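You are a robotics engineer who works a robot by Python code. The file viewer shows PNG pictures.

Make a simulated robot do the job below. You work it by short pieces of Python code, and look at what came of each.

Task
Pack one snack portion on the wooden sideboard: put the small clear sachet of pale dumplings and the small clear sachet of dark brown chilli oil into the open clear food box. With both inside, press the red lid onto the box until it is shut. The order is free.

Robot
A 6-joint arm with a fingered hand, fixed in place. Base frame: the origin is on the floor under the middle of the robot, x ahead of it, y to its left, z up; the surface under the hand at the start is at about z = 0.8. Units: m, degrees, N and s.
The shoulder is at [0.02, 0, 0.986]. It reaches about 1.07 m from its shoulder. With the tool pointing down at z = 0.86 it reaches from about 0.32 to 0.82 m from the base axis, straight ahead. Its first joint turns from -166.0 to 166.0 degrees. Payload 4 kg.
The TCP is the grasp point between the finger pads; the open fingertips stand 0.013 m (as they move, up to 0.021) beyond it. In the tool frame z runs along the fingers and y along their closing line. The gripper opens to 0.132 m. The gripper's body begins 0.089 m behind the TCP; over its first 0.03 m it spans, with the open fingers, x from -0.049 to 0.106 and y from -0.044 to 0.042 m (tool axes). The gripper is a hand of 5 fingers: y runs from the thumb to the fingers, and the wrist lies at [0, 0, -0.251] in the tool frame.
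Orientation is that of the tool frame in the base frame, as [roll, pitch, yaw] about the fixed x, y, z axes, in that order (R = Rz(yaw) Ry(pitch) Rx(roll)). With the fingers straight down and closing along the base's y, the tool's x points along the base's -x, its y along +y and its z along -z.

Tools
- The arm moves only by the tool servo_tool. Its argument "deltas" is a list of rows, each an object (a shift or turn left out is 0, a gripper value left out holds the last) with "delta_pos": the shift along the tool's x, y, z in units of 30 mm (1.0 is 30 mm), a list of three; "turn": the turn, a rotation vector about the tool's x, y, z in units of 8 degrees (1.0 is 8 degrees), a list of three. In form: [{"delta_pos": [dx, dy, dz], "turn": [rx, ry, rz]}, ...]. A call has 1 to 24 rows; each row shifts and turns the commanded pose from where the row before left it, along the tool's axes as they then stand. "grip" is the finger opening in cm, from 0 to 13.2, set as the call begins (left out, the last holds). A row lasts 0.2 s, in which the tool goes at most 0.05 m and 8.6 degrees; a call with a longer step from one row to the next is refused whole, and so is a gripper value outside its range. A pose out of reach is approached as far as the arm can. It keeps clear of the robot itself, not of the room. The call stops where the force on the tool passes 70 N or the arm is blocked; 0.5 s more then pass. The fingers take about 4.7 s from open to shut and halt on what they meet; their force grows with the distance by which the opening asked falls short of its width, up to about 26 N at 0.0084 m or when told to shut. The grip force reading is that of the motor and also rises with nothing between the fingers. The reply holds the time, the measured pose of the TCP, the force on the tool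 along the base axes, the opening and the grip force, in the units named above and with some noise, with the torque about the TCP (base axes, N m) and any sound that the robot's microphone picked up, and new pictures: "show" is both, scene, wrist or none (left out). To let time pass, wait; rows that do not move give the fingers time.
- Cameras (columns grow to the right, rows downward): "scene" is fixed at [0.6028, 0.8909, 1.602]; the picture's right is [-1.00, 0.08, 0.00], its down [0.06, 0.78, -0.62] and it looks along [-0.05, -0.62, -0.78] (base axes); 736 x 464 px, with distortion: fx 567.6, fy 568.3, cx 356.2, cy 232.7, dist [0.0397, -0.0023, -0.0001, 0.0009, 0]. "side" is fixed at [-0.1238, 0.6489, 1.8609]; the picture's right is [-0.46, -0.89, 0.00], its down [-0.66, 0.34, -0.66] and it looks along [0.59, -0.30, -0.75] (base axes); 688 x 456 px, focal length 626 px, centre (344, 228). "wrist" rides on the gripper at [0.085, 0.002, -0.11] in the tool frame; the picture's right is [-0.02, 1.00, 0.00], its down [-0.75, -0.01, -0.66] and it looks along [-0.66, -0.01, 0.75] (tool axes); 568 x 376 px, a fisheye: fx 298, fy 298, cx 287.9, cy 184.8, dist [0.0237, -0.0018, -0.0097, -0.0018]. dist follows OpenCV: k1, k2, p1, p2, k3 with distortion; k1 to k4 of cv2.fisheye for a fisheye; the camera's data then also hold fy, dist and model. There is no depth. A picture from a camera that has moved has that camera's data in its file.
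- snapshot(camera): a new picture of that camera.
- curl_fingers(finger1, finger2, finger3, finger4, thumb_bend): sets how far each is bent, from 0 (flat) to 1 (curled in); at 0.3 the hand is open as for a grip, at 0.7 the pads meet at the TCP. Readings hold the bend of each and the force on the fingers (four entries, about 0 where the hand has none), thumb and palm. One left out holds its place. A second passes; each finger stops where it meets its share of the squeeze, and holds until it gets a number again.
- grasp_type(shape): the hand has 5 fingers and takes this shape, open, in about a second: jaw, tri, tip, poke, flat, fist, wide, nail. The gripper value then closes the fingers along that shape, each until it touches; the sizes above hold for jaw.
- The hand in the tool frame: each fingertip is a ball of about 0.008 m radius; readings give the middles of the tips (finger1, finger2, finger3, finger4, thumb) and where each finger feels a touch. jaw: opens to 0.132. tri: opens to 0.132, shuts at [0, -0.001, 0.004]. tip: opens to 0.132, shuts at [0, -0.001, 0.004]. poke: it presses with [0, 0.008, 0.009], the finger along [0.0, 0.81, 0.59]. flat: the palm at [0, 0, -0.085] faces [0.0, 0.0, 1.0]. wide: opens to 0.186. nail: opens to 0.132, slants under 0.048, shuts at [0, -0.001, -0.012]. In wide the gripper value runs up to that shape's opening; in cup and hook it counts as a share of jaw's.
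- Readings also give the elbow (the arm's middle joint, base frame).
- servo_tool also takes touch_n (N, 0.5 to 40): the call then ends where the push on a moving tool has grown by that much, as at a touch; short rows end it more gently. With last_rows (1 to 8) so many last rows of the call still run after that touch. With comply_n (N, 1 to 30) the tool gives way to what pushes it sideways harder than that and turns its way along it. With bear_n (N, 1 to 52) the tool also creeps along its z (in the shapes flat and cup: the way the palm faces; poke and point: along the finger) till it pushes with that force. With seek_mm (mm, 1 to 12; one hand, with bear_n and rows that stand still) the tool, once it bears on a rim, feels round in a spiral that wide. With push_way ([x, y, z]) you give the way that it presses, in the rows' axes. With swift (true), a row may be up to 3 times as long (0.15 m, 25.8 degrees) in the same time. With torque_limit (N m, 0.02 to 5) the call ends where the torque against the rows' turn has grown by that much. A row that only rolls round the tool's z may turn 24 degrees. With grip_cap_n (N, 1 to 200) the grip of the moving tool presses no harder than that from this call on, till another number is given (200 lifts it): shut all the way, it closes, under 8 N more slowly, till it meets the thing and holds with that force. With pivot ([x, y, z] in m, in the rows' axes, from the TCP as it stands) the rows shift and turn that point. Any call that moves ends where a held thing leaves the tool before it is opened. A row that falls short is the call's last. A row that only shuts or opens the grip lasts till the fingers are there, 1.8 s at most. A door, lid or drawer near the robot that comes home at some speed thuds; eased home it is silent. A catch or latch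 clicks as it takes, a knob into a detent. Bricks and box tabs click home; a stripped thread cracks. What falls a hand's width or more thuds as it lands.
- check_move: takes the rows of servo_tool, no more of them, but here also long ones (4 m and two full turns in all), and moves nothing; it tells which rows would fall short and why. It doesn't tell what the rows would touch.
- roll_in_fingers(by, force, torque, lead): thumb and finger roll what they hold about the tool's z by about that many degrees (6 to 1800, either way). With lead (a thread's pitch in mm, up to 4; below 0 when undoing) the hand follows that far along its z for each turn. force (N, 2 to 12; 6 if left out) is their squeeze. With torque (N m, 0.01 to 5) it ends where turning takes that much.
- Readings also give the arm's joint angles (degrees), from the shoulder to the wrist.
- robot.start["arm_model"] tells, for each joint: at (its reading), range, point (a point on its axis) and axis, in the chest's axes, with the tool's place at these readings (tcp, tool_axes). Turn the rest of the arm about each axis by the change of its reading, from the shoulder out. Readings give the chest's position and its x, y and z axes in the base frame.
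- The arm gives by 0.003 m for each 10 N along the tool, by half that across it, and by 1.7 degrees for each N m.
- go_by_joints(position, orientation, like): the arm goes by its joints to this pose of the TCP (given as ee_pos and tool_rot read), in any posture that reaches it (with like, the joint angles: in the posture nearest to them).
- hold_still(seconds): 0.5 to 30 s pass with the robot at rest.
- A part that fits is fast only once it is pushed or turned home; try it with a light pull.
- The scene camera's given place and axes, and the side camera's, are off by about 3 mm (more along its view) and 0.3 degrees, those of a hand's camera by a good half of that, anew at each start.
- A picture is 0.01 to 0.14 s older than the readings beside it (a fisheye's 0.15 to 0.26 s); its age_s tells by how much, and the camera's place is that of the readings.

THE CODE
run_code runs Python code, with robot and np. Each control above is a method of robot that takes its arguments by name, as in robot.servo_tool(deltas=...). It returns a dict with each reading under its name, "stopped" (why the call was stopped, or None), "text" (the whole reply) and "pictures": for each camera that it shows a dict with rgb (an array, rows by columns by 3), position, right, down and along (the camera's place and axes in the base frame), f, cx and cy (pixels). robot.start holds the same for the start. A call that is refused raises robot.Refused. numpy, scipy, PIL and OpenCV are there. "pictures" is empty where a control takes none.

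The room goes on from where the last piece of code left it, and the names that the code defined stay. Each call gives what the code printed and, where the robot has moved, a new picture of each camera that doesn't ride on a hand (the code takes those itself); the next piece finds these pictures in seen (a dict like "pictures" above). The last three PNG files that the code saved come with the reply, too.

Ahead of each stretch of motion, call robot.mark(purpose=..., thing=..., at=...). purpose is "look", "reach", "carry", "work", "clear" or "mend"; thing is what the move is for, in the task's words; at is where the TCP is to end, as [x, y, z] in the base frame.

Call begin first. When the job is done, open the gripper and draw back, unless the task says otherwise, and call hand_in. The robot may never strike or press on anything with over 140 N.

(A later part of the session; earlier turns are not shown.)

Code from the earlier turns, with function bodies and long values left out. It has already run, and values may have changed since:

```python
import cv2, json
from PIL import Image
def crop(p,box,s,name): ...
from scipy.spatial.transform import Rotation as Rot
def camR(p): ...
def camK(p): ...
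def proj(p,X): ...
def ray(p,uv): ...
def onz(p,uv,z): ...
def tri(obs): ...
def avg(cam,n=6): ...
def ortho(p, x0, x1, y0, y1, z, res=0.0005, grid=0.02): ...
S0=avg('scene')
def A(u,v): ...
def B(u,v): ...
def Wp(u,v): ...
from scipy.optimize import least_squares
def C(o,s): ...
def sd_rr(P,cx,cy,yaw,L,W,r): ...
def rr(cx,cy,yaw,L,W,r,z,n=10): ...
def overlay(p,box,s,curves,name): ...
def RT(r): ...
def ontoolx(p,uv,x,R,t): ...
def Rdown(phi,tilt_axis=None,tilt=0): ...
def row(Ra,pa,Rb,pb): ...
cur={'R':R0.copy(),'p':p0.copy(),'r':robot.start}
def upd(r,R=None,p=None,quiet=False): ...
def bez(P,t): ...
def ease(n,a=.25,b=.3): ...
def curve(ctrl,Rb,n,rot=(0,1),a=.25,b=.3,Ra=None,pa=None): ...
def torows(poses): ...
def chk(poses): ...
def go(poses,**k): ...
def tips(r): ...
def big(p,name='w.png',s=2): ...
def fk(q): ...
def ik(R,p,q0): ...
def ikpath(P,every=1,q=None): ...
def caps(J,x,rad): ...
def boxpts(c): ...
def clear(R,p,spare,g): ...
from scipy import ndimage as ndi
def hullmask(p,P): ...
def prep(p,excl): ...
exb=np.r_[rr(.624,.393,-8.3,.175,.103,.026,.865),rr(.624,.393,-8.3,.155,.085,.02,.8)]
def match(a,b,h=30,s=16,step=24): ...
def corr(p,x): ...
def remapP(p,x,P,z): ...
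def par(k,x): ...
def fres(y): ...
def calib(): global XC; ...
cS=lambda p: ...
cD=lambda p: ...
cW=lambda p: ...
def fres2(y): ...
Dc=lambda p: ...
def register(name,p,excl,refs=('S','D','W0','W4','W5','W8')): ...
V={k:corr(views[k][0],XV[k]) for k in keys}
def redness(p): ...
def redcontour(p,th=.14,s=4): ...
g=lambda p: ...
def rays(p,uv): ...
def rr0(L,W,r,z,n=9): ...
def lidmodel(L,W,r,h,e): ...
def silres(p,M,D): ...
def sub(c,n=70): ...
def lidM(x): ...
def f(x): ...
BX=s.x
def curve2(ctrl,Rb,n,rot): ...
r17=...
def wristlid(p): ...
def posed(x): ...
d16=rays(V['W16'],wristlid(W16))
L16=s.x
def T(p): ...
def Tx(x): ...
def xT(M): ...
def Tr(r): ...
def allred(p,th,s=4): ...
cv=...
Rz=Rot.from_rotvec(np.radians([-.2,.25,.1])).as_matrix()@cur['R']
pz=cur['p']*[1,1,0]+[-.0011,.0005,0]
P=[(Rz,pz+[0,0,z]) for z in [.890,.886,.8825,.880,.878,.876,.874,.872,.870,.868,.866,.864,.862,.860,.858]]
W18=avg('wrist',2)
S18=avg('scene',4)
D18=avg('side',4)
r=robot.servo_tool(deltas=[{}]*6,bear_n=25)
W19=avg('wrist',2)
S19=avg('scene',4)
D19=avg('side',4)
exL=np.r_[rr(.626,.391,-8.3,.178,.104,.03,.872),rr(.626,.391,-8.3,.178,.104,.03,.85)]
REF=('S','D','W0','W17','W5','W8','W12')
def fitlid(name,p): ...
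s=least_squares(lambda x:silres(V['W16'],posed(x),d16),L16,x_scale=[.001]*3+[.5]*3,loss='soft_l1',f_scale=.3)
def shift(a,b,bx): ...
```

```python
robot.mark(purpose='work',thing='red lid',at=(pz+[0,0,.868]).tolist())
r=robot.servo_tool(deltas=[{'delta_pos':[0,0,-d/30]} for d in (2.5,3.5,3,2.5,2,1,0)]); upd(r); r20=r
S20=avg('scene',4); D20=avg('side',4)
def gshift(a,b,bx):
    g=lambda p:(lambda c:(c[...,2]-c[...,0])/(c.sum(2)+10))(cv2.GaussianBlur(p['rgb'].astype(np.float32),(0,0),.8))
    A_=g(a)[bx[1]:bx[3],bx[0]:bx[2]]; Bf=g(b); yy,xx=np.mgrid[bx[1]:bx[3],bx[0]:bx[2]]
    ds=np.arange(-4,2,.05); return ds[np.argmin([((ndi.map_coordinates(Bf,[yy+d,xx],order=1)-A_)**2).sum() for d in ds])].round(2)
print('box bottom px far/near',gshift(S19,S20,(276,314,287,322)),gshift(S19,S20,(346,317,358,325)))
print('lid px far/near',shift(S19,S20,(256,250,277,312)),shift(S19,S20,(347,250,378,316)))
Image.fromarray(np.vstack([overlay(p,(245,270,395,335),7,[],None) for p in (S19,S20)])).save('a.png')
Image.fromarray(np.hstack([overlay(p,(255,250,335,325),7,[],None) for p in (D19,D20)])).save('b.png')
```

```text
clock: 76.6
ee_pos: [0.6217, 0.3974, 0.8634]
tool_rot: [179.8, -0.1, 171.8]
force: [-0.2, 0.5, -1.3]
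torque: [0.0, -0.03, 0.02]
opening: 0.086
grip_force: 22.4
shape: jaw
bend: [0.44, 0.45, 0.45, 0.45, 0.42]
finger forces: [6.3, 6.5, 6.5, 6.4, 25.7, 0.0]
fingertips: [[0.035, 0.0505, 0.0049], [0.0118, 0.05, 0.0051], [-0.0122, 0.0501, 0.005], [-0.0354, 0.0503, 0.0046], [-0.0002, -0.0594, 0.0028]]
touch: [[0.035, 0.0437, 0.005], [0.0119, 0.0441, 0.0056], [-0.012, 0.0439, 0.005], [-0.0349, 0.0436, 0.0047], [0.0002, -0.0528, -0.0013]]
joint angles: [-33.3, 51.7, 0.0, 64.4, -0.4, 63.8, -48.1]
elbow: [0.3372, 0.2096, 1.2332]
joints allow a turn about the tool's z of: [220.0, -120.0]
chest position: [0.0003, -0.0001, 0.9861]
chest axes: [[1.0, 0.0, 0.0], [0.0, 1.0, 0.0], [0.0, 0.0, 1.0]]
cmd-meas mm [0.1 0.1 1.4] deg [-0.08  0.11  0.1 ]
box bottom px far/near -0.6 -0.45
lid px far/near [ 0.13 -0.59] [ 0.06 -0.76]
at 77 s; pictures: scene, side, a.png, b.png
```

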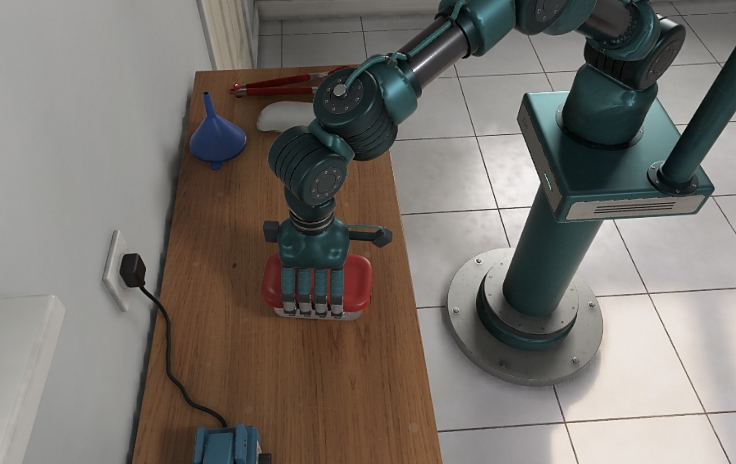

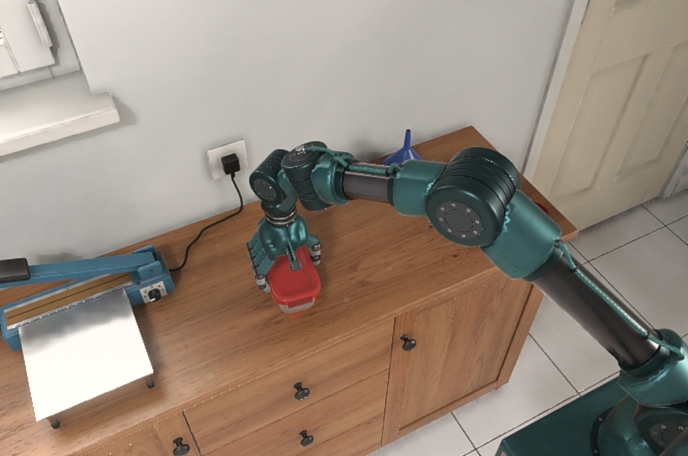

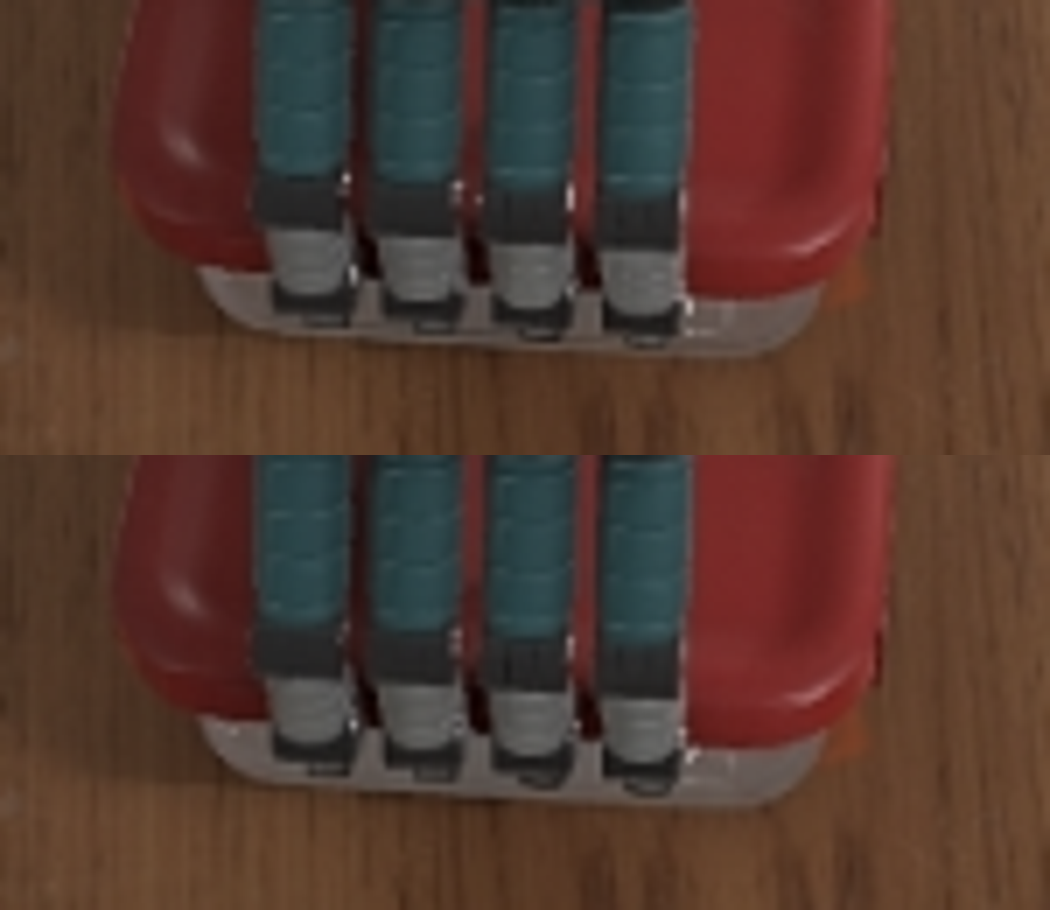

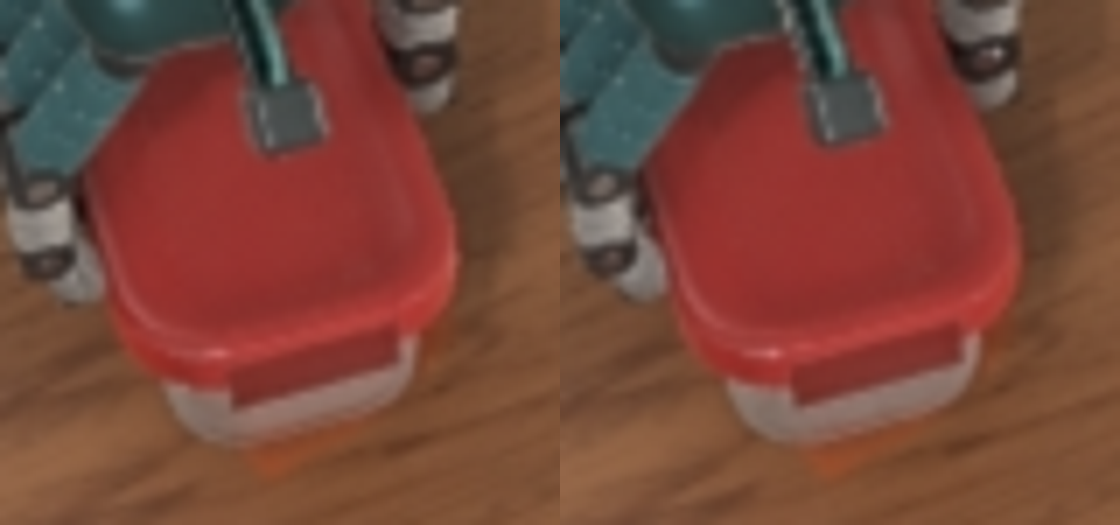

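```python
r=robot.servo_tool(deltas=[{'delta_pos':[0,0,-d/30]} for d in (1.5,2,1,0,0)]); upd(r); r21=r
S21=avg('scene',4); D21=avg('side',4)
print('box bottom px far/near',gshift(S19,S21,(276,314,287,322)),gshift(S19,S21,(346,317,358,325)))
print('lid px far/near',shift(S19,S21,(256,250,277,312)),shift(S19,S21,(347,250,378,316)))
print('px per mm at floor',proj(S0,[.68,.42,.803])-proj(S0,[.68,.42,.802]),proj(S0,[.58,.43,.803])-proj(S0,[.58,.43,.802]))
Image.fromarray(np.vstack([overlay(p,(245,270,395,335),7,[],None) for p in (S19,S21)])).save('a.png')
Image.fromarray(np.hstack([overlay(p,(255,250,335,325),7,[],None) for p in (D19,D21)])).save('b.png')
```

```text
clock: 77.6
ee_pos: [0.621, 0.3968, 0.8669]
tool_rot: [179.8, -0.1, 171.8]
force: [0.6, 0.6, -1.9]
mean force: [0.13, -0.09, -1.53]
torque: [0.04, -0.02, 0.01]
opening: 0.086
grip_force: 22.4
shape: jaw
bend: [0.44, 0.45, 0.45, 0.45, 0.42]
finger forces: [6.4, 6.6, 6.6, 6.4, 25.8, 0.0]
fingertips: [[0.035, 0.0505, 0.0049], [0.0118, 0.05, 0.0051], [-0.0122, 0.0501, 0.005], [-0.0354, 0.0503, 0.0046], [-0.0002, -0.0594, 0.0028]]
touch: [[0.0359, 0.0447, 0.0054], [0.0116, 0.0444, 0.0049], [-0.0123, 0.0435, 0.0044], [-0.0347, 0.0438, 0.0052], [0.0001, -0.0538, -0.0003]]
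joint angles: [-33.3, 51.5, 0.0, 64.2, -0.5, 64.3, -48.1]
elbow: [0.3417, 0.2106, 1.236]
joints allow a turn about the tool's z of: [220.0, -120.0]
chest position: [0.0003, -0.0001, 0.9861]
chest axes: [[1.0, 0.0, 0.0], [0.0, 1.0, 0.0], [0.0, 0.0, 1.0]]
cmd-meas mm [ 0.8  0.7 -2.1] deg [-0.08  0.11  0.1 ]
box bottom px far/near -1.9 -2.15
lid px far/near [-0.27 -2.24] [ 0.07 -2.45]
px per mm at floor [-0.05956549 -0.31623327] [-0.00654045 -0.3156012 ]
at 78 s; pictures: scene, side, a.png, b.png
```

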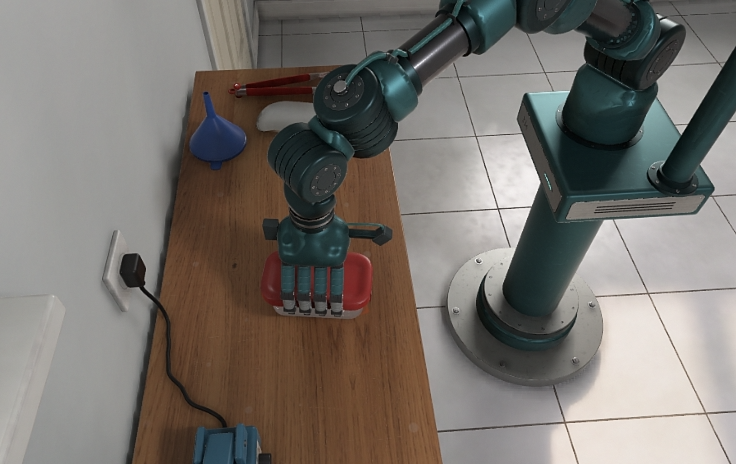

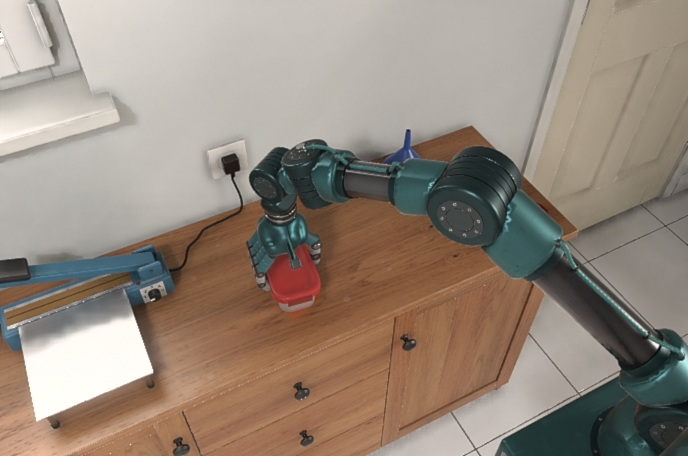

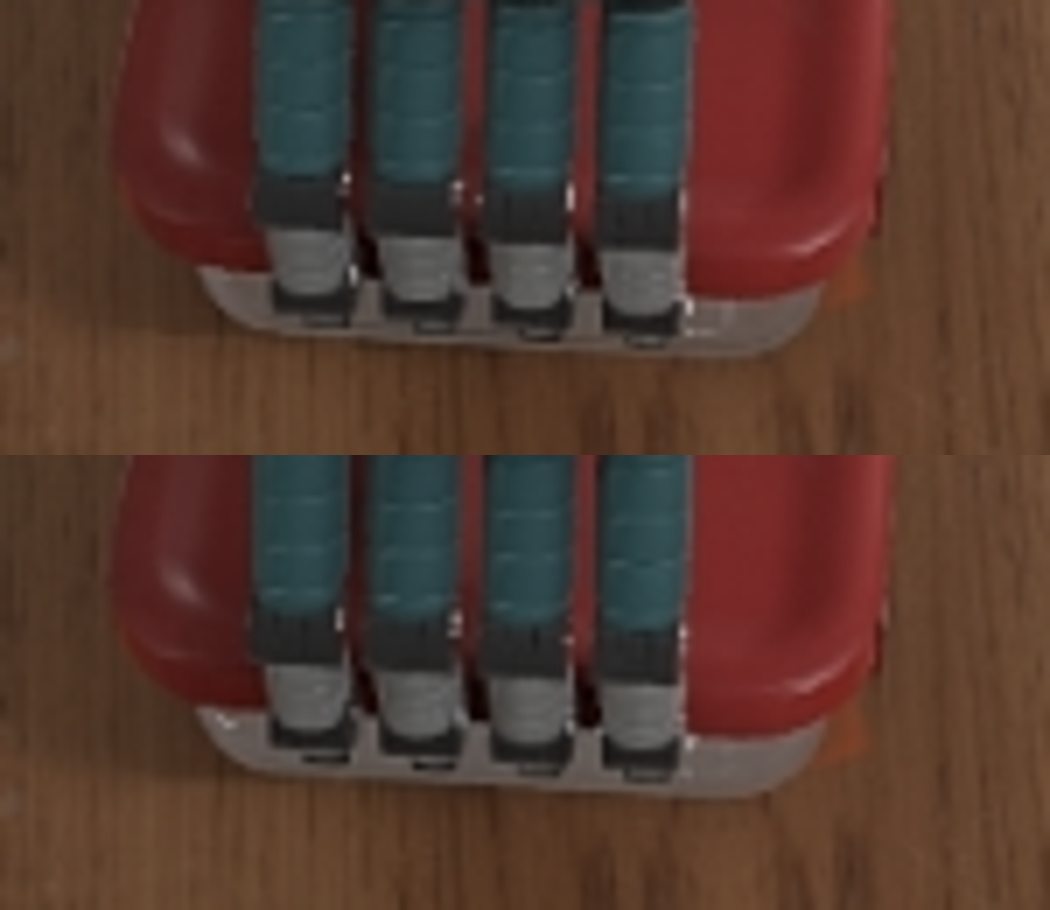

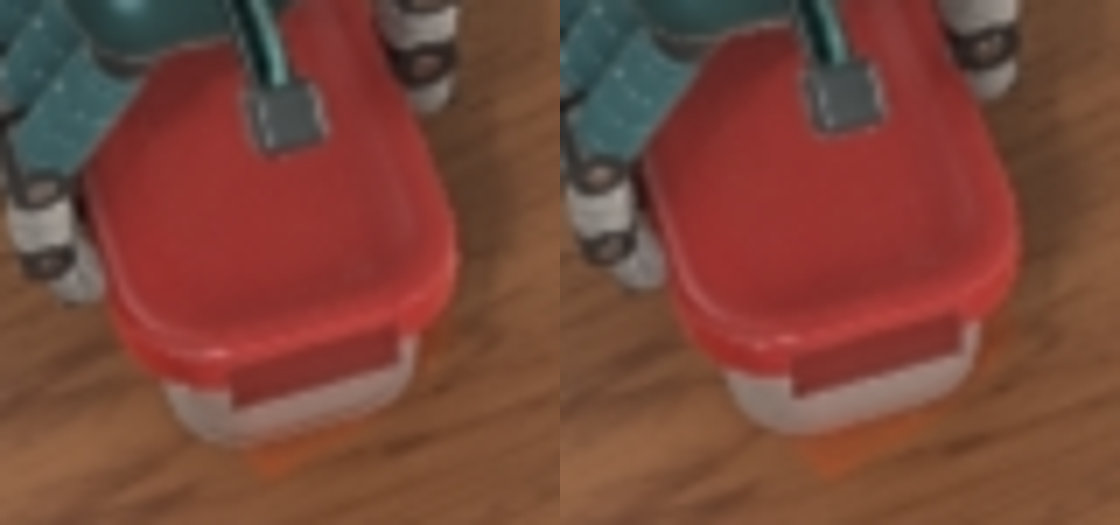

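```python
robot.mark(purpose='carry',thing='food box with the red lid',at=(pz+[0,0,.861]).tolist())
r=robot.servo_tool(deltas=[{'delta_pos':[0,0,d/30]} for d in (1.5,2,1.5,1,1,1,.7)],touch_n=4); upd(r)
if r['ee_pos'][2]<.863:
    robot.mark(purpose='clear',thing='red lid',at=[.58,.33,1.03])
    r=robot.servo_tool(deltas=[{}],grip=12.2); upd(r)
    cur['R'],cur['p']=RT(r)
    if r['opening']>.112:
        P=curve([cur['p']+[0,0,.08],cur['p']+[0,0,.13],[.58,.33,1.03]],cur['R'],12,a=.4,b=.35); ikpath(P,4)
        if chk(P): r=go(P)
S22=avg('scene',4); D22=avg('side',4); W22=avg('wrist',3); big(W22)
crop(S22,(245,220,395,335),7,'a.png'); crop(D22,(235,210,355,325),7,'b.png')
print('lid px far/near vs pressed',shift(S19,S22,(256,250,277,312)),shift(S19,S22,(347,250,378,316)))
```

```text
clock: 79.4
ee_pos: [0.6205, 0.3977, 0.863]
tool_rot: [179.8, -0.1, 171.8]
force: [-0.7, 0.0, 0.8]
torque: [0.02, -0.01, -0.01]
opening: 0.086
grip_force: 22.2
shape: jaw
bend: [0.45, 0.45, 0.45, 0.45, 0.42]
finger forces: [6.2, 6.4, 6.4, 6.5, 25.8, 0.0]
fingertips: [[0.035, 0.0505, 0.0049], [0.0118, 0.05, 0.0051], [-0.0122, 0.0501, 0.005], [-0.0354, 0.0503, 0.0046], [-0.0002, -0.0594, 0.0028]]
touch: [[0.0351, 0.0441, 0.0051], [0.0119, 0.0448, 0.0049], [-0.0112, 0.0436, 0.0052], [-0.034, 0.0433, 0.0051], [0.0005, -0.053, -0.0013]]
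joint angles: [-33.3, 51.9, 0.0, 64.3, -0.4, 63.8, -48.1]
elbow: [0.3402, 0.2095, 1.2356]
joints allow a turn about the tool's z of: [220.0, -120.0]
chest position: [0.0003, -0.0001, 0.9861]
chest axes: [[1.0, 0.0, 0.0], [0.0, 1.0, 0.0], [0.0, 0.0, 1.0]]
stopped in row 7: the force on the tool changed by as much as was asked; the commanded pose now lies on the row's line, as far along as the tool got
cmd-meas mm [0. 0. 0.] deg [0. 0. 0.]
lid px far/near vs pressed [-0.08 -0.24] [-0.14 -0.29]
at 79 s; pictures: scene, side, w.png, a.png, b.png
```

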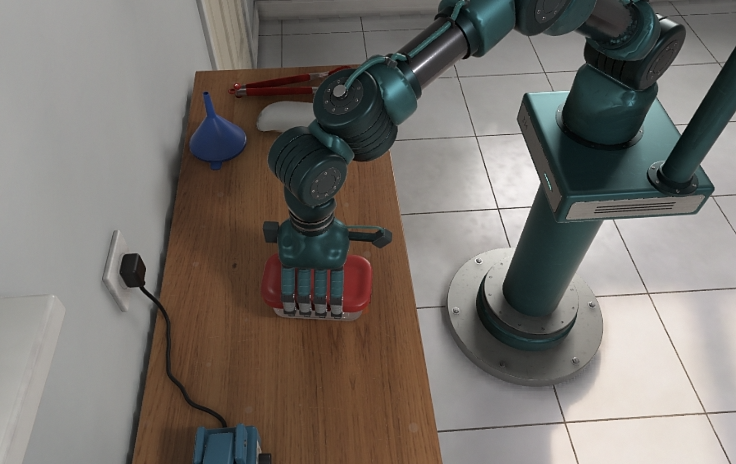

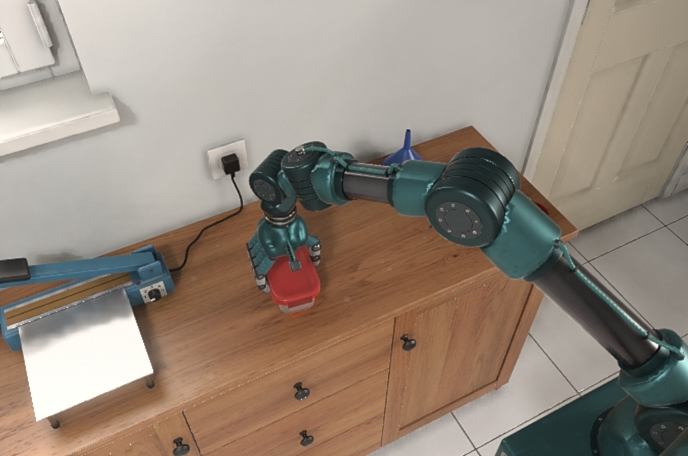

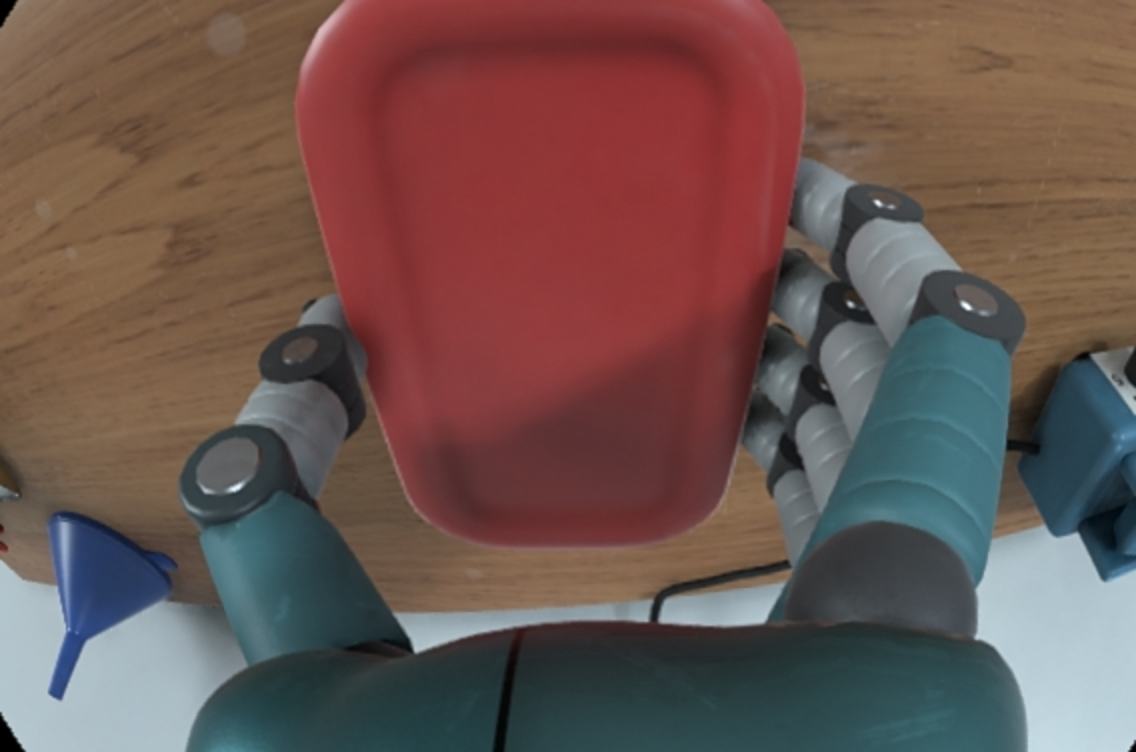

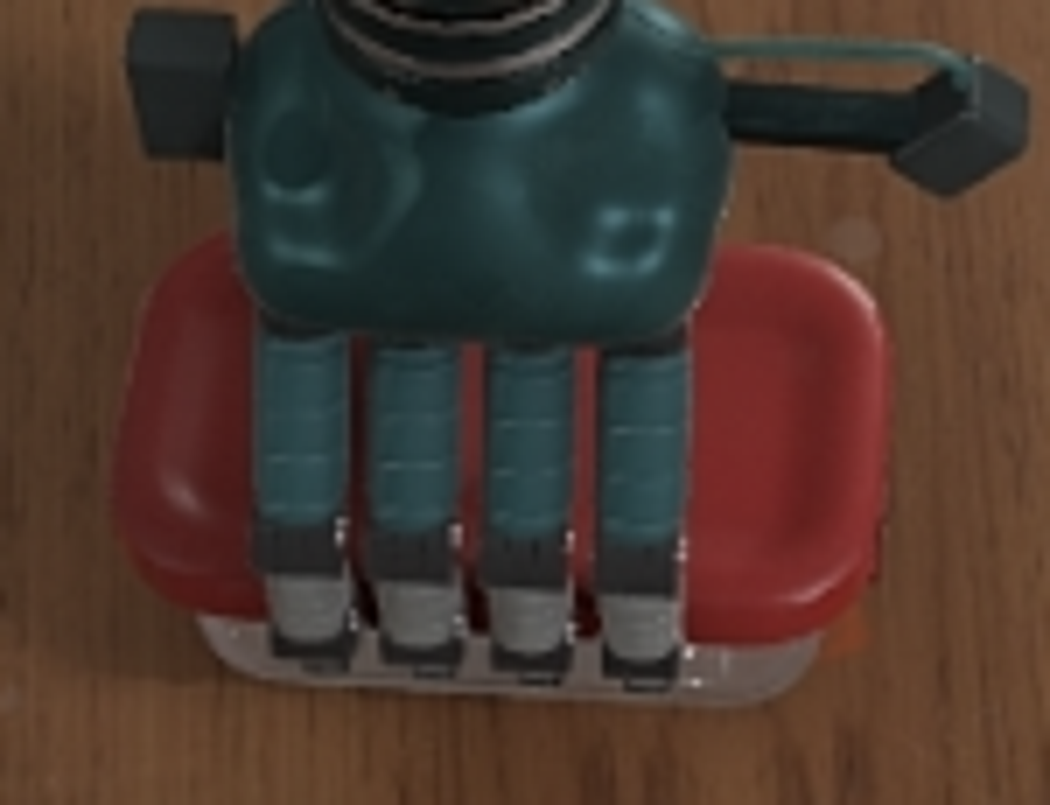

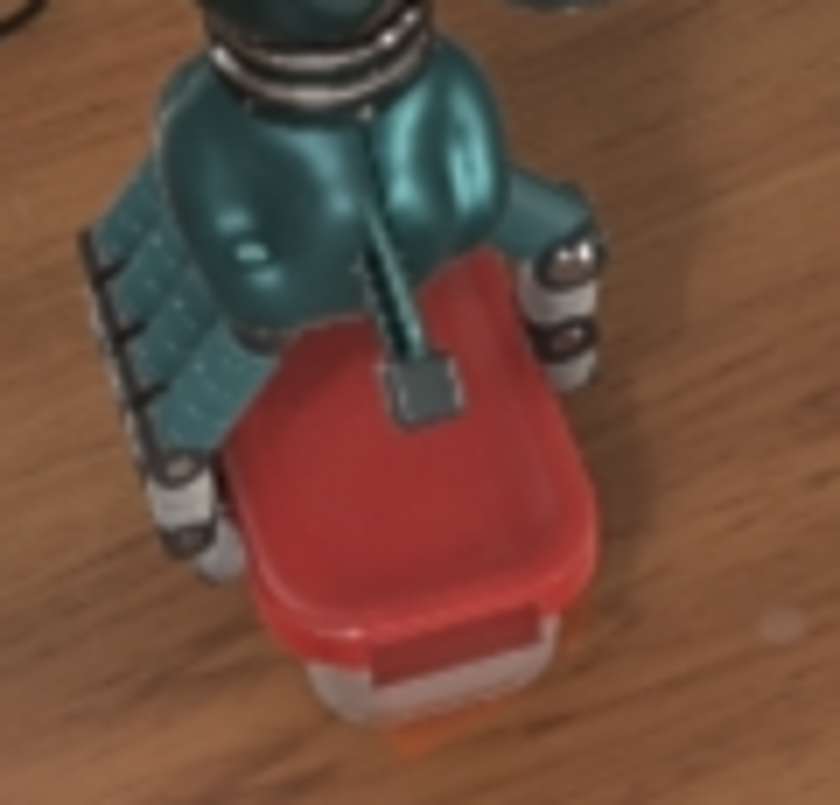

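```python
robot.mark(purpose='clear',thing='red lid',at=[.58,.33,1.03])
r=robot.servo_tool(deltas=[{}],grip=12.4); upd(r)
cur['R'],cur['p']=RT(r)
if r['opening']>.11:
    P=curve([cur['p']+[0,0,.08],cur['p']+[0,0,.13],[.58,.33,1.03]],cur['R'],12,a=.4,b=.35); ikpath(P,4)
    if chk(P): r=go(P,grip=13.2)
S22=avg('scene',4); D22=avg('side',4); W22=avg('wrist',3); big(W22)
crop(S22,(245,220,395,335),7,'a.png'); crop(D22,(235,210,355,325),7,'b.png')
print('lid px far/near vs pressed',shift(S19,S22,(256,250,277,312)),shift(S19,S22,(347,250,378,316)))
```

```text
clock: 81.2
ee_pos: [0.6205, 0.3977, 0.8628]
tool_rot: [179.8, -0.1, 171.8]
force: [-0.1, 0.4, 0.2]
mean force: [0.13, 0.18, 0.26]
torque: [0.01, 0.0, 0.01]
opening: 0.1232
grip_force: 0.0
shape: jaw
bend: [0.32, 0.33, 0.33, 0.32, 0.33]
finger forces: [0.0, 0.1, 0.0, 0.1, 0.1, 0.0]
fingertips: [[0.0343, 0.0699, 0.0047], [0.012, 0.0707, 0.0054], [-0.0118, 0.0694, 0.0051], [-0.035, 0.0695, 0.005], [-0.0004, -0.0718, 0.0031]]
joint angles: [-33.3, 51.9, 0.0, 64.3, -0.5, 63.8, -48.1]
elbow: [0.3402, 0.2095, 1.2356]
joints allow a turn about the tool's z of: [220.0, -120.0]
chest position: [0.0003, -0.0001, 0.9861]
chest axes: [[1.0, 0.0, 0.0], [0.0, 1.0, 0.0], [0.0, 0.0, 1.0]]
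cmd-meas mm [0.  0.  0.2] deg [0. 0. 0.]
0 [0.62  0.398 0.866] [-33.  52.   0.  64.  -0.  64. -48.] 0.0
4 [0.619 0.395 0.932] [-33.  48.   0.  60.  -1.  71. -48.] 0.0
8 [0.593 0.351 1.016] [-31.  39.   0.  66.  -1.  76. -50.] 0.0
11 [0.58 0.33 1.03] [-30.  35.   0.  70.  -1.  75. -51.] 0.0
12 max step 0.026594818948836287 0.0
every row is in reach
fingertips at the last pose, as now bent (base frame): [[0.556, 0.404, 1.025], [0.579, 0.401, 1.025], [0.602, 0.397, 1.025], [0.625, 0.394, 1.025], [0.57, 0.258, 1.027]]
clock: 83.9
ee_pos: [0.58, 0.3302, 1.0307]
tool_rot: [179.8, -0.1, 171.8]
force: [-0.5, 0.0, 0.4]
torque: [0.01, 0.02, 0.03]
opening: 0.1318
grip_force: 0.1
shape: jaw
bend: [0.3, 0.3, 0.3, 0.3, 0.3]
finger forces: [0.0, 0.0, 0.0, 0.0, 0.1, 0.0]
fingertips: [[0.0352, 0.074, 0.0046], [0.0121, 0.0749, 0.0054], [-0.0122, 0.074, 0.0049], [-0.0346, 0.0737, 0.0052], [-0.0003, -0.0765, 0.0026]]
joint angles: [-30.4, 35.1, 0.0, 69.8, -0.9, 75.0, -50.6]
elbow: [0.2725, 0.1517, 1.3314]
joints allow a turn about the tool's z of: [220.0, -120.0]
chest position: [0.0003, -0.0001, 0.9861]
chest axes: [[1.0, 0.0, 0.0], [0.0, 1.0, 0.0], [0.0, 0.0, 1.0]]
cmd-meas mm [ 0.  -0.2 -0.7] deg [0. 0. 0.]
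lid px far/near vs pressed [-0.48 -0.33] [-0.12 -0.39]
at 84 s; pictures: scene, side, w.png, a.png, b.png
```

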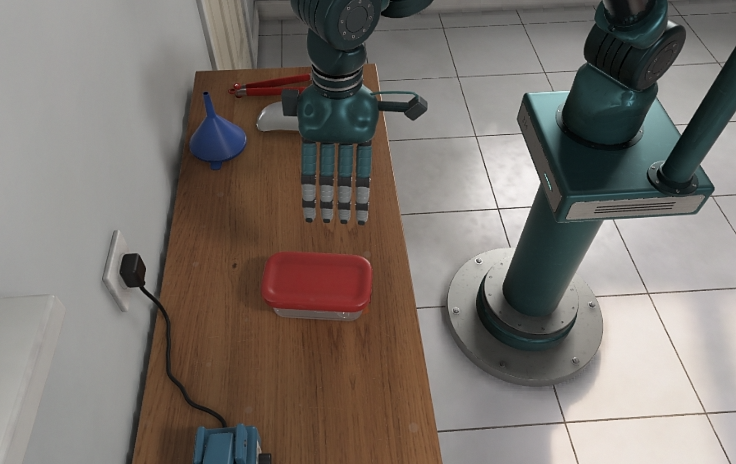

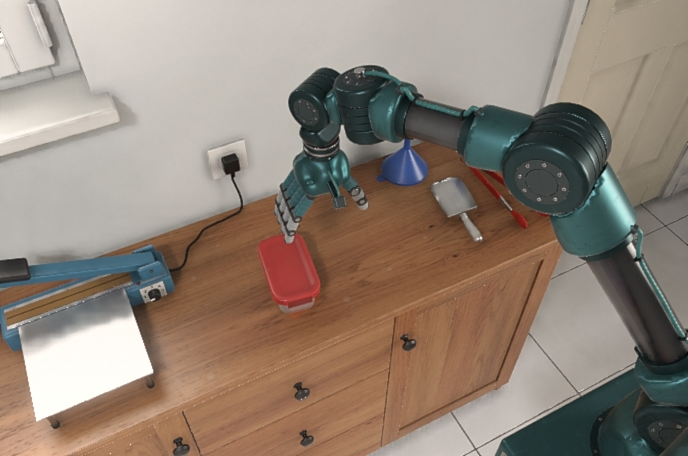

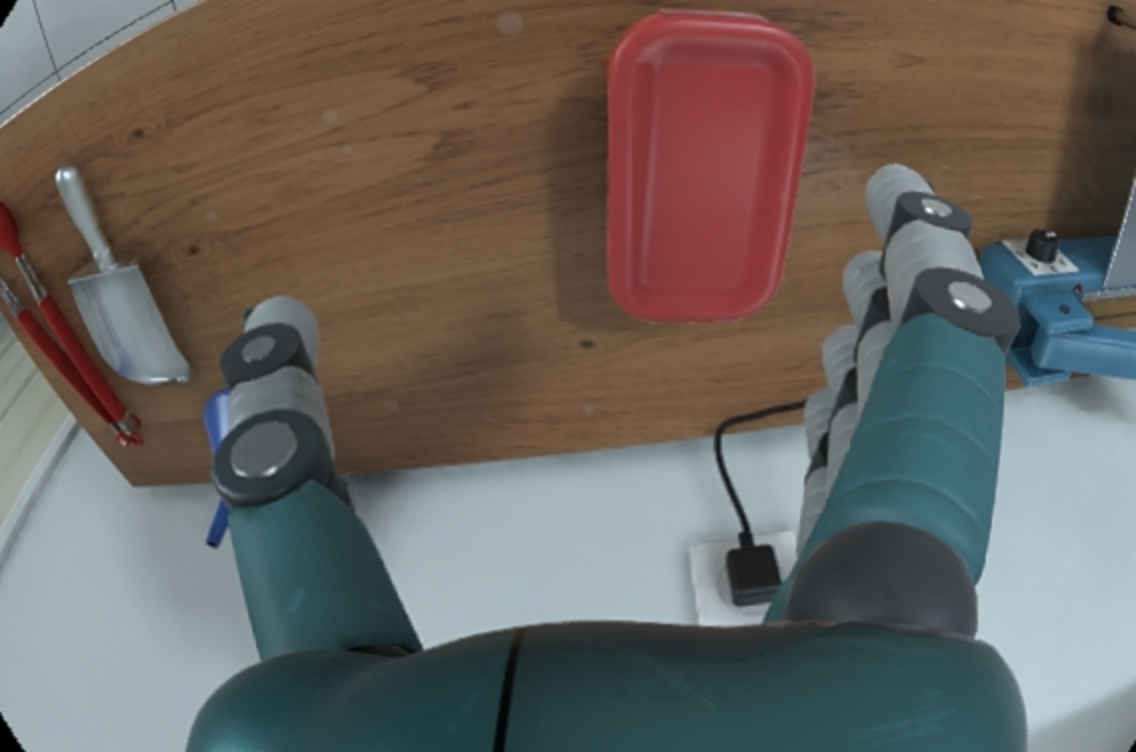

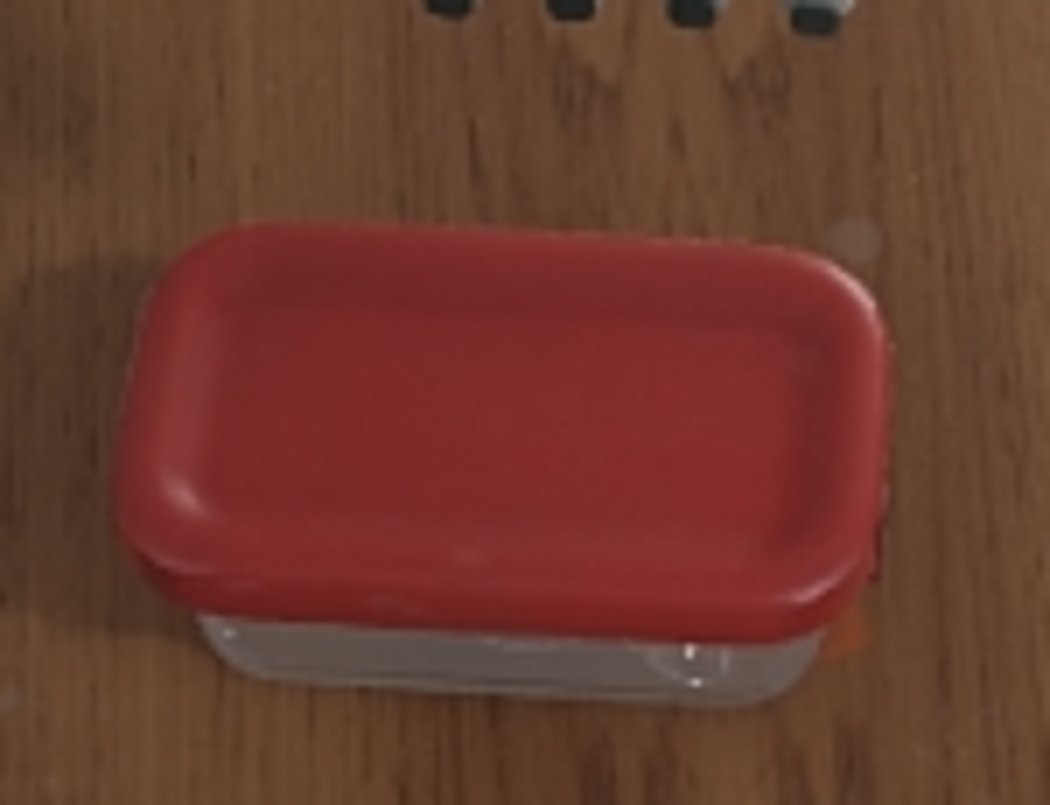

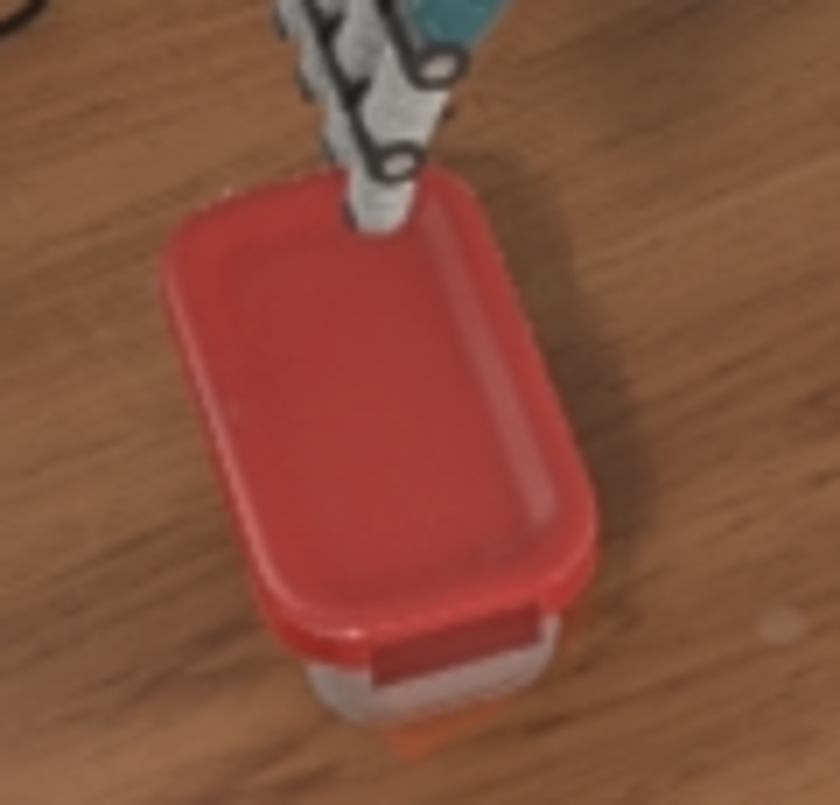

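```python
V['W22']=register('W22',W22,[exb,exL],refs=REF)
c=redcontour(S22,.2); d1=rays(S22,sub(c[~((c[:,0]>366)&(c[:,1]>285))]))
c=redcontour(D22,.2); d2=rays(Dc(D22),sub(c[~((c[:,0]>282)&(c[:,0]<297)&(c[:,1]<246))&~((c[:,0]>285)&(c[:,0]<314)&(c[:,1]>294))]))
c=redcontour(W22,.17); d3=rays(V['W22'],sub(c[c[:,1]>11]))
s=least_squares(lambda x:np.r_[silres(S22,posed(x),d1),silres(Dc(D22),posed(x),d2),silres(V['W22'],posed(x),d3)],[.626,.391,.867,0,0,-8.3],x_scale=[.001]*3+[.5]*3,loss='soft_l1',f_scale=.4)
print('lid',s.x.round(4),s.fun.std().round(2),'rim at start',BX[:4].round(4))
print('box bottom px vs pressed',gshift(S19,S22,(272,310,281,320)),gshift(S19,S22,(346,317,358,325)))
print('lid skirt px vs pressed',shift(S19,S22,(272,303,280,311)),shift(S19,S22,(347,308,360,316)))
print('before snap: box',gshift(S19,S18,(346,317,358,325)),'lid',shift(S19,S18,(347,308,360,316)))
```

```text
W22 {'S': 656, 'D': 691, 'W0': 613, 'W17': 222, 'W5': 201, 'W8': 251, 'W12': 223} rms 0.15 base dpos [ 2.4 -0.1  1.8] drot [-0.02  0.04  0.08]
lid [ 0.6263  0.3899  0.8663  0.3451  0.1388 -8.2873] 0.64 rim at start [ 0.6261  0.3908  0.8616 -8.2746]
box bottom px vs pressed -0.6 -0.35
lid skirt px vs pressed [ 0.6  -0.06] [ 0.22 -0.39]
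before snap: box -0.0 lid [ 0.27 -0.68]
at 84 s; pictures: none, as the robot has not moved
```

Request:
hand_in()

```text
Handed in.
```

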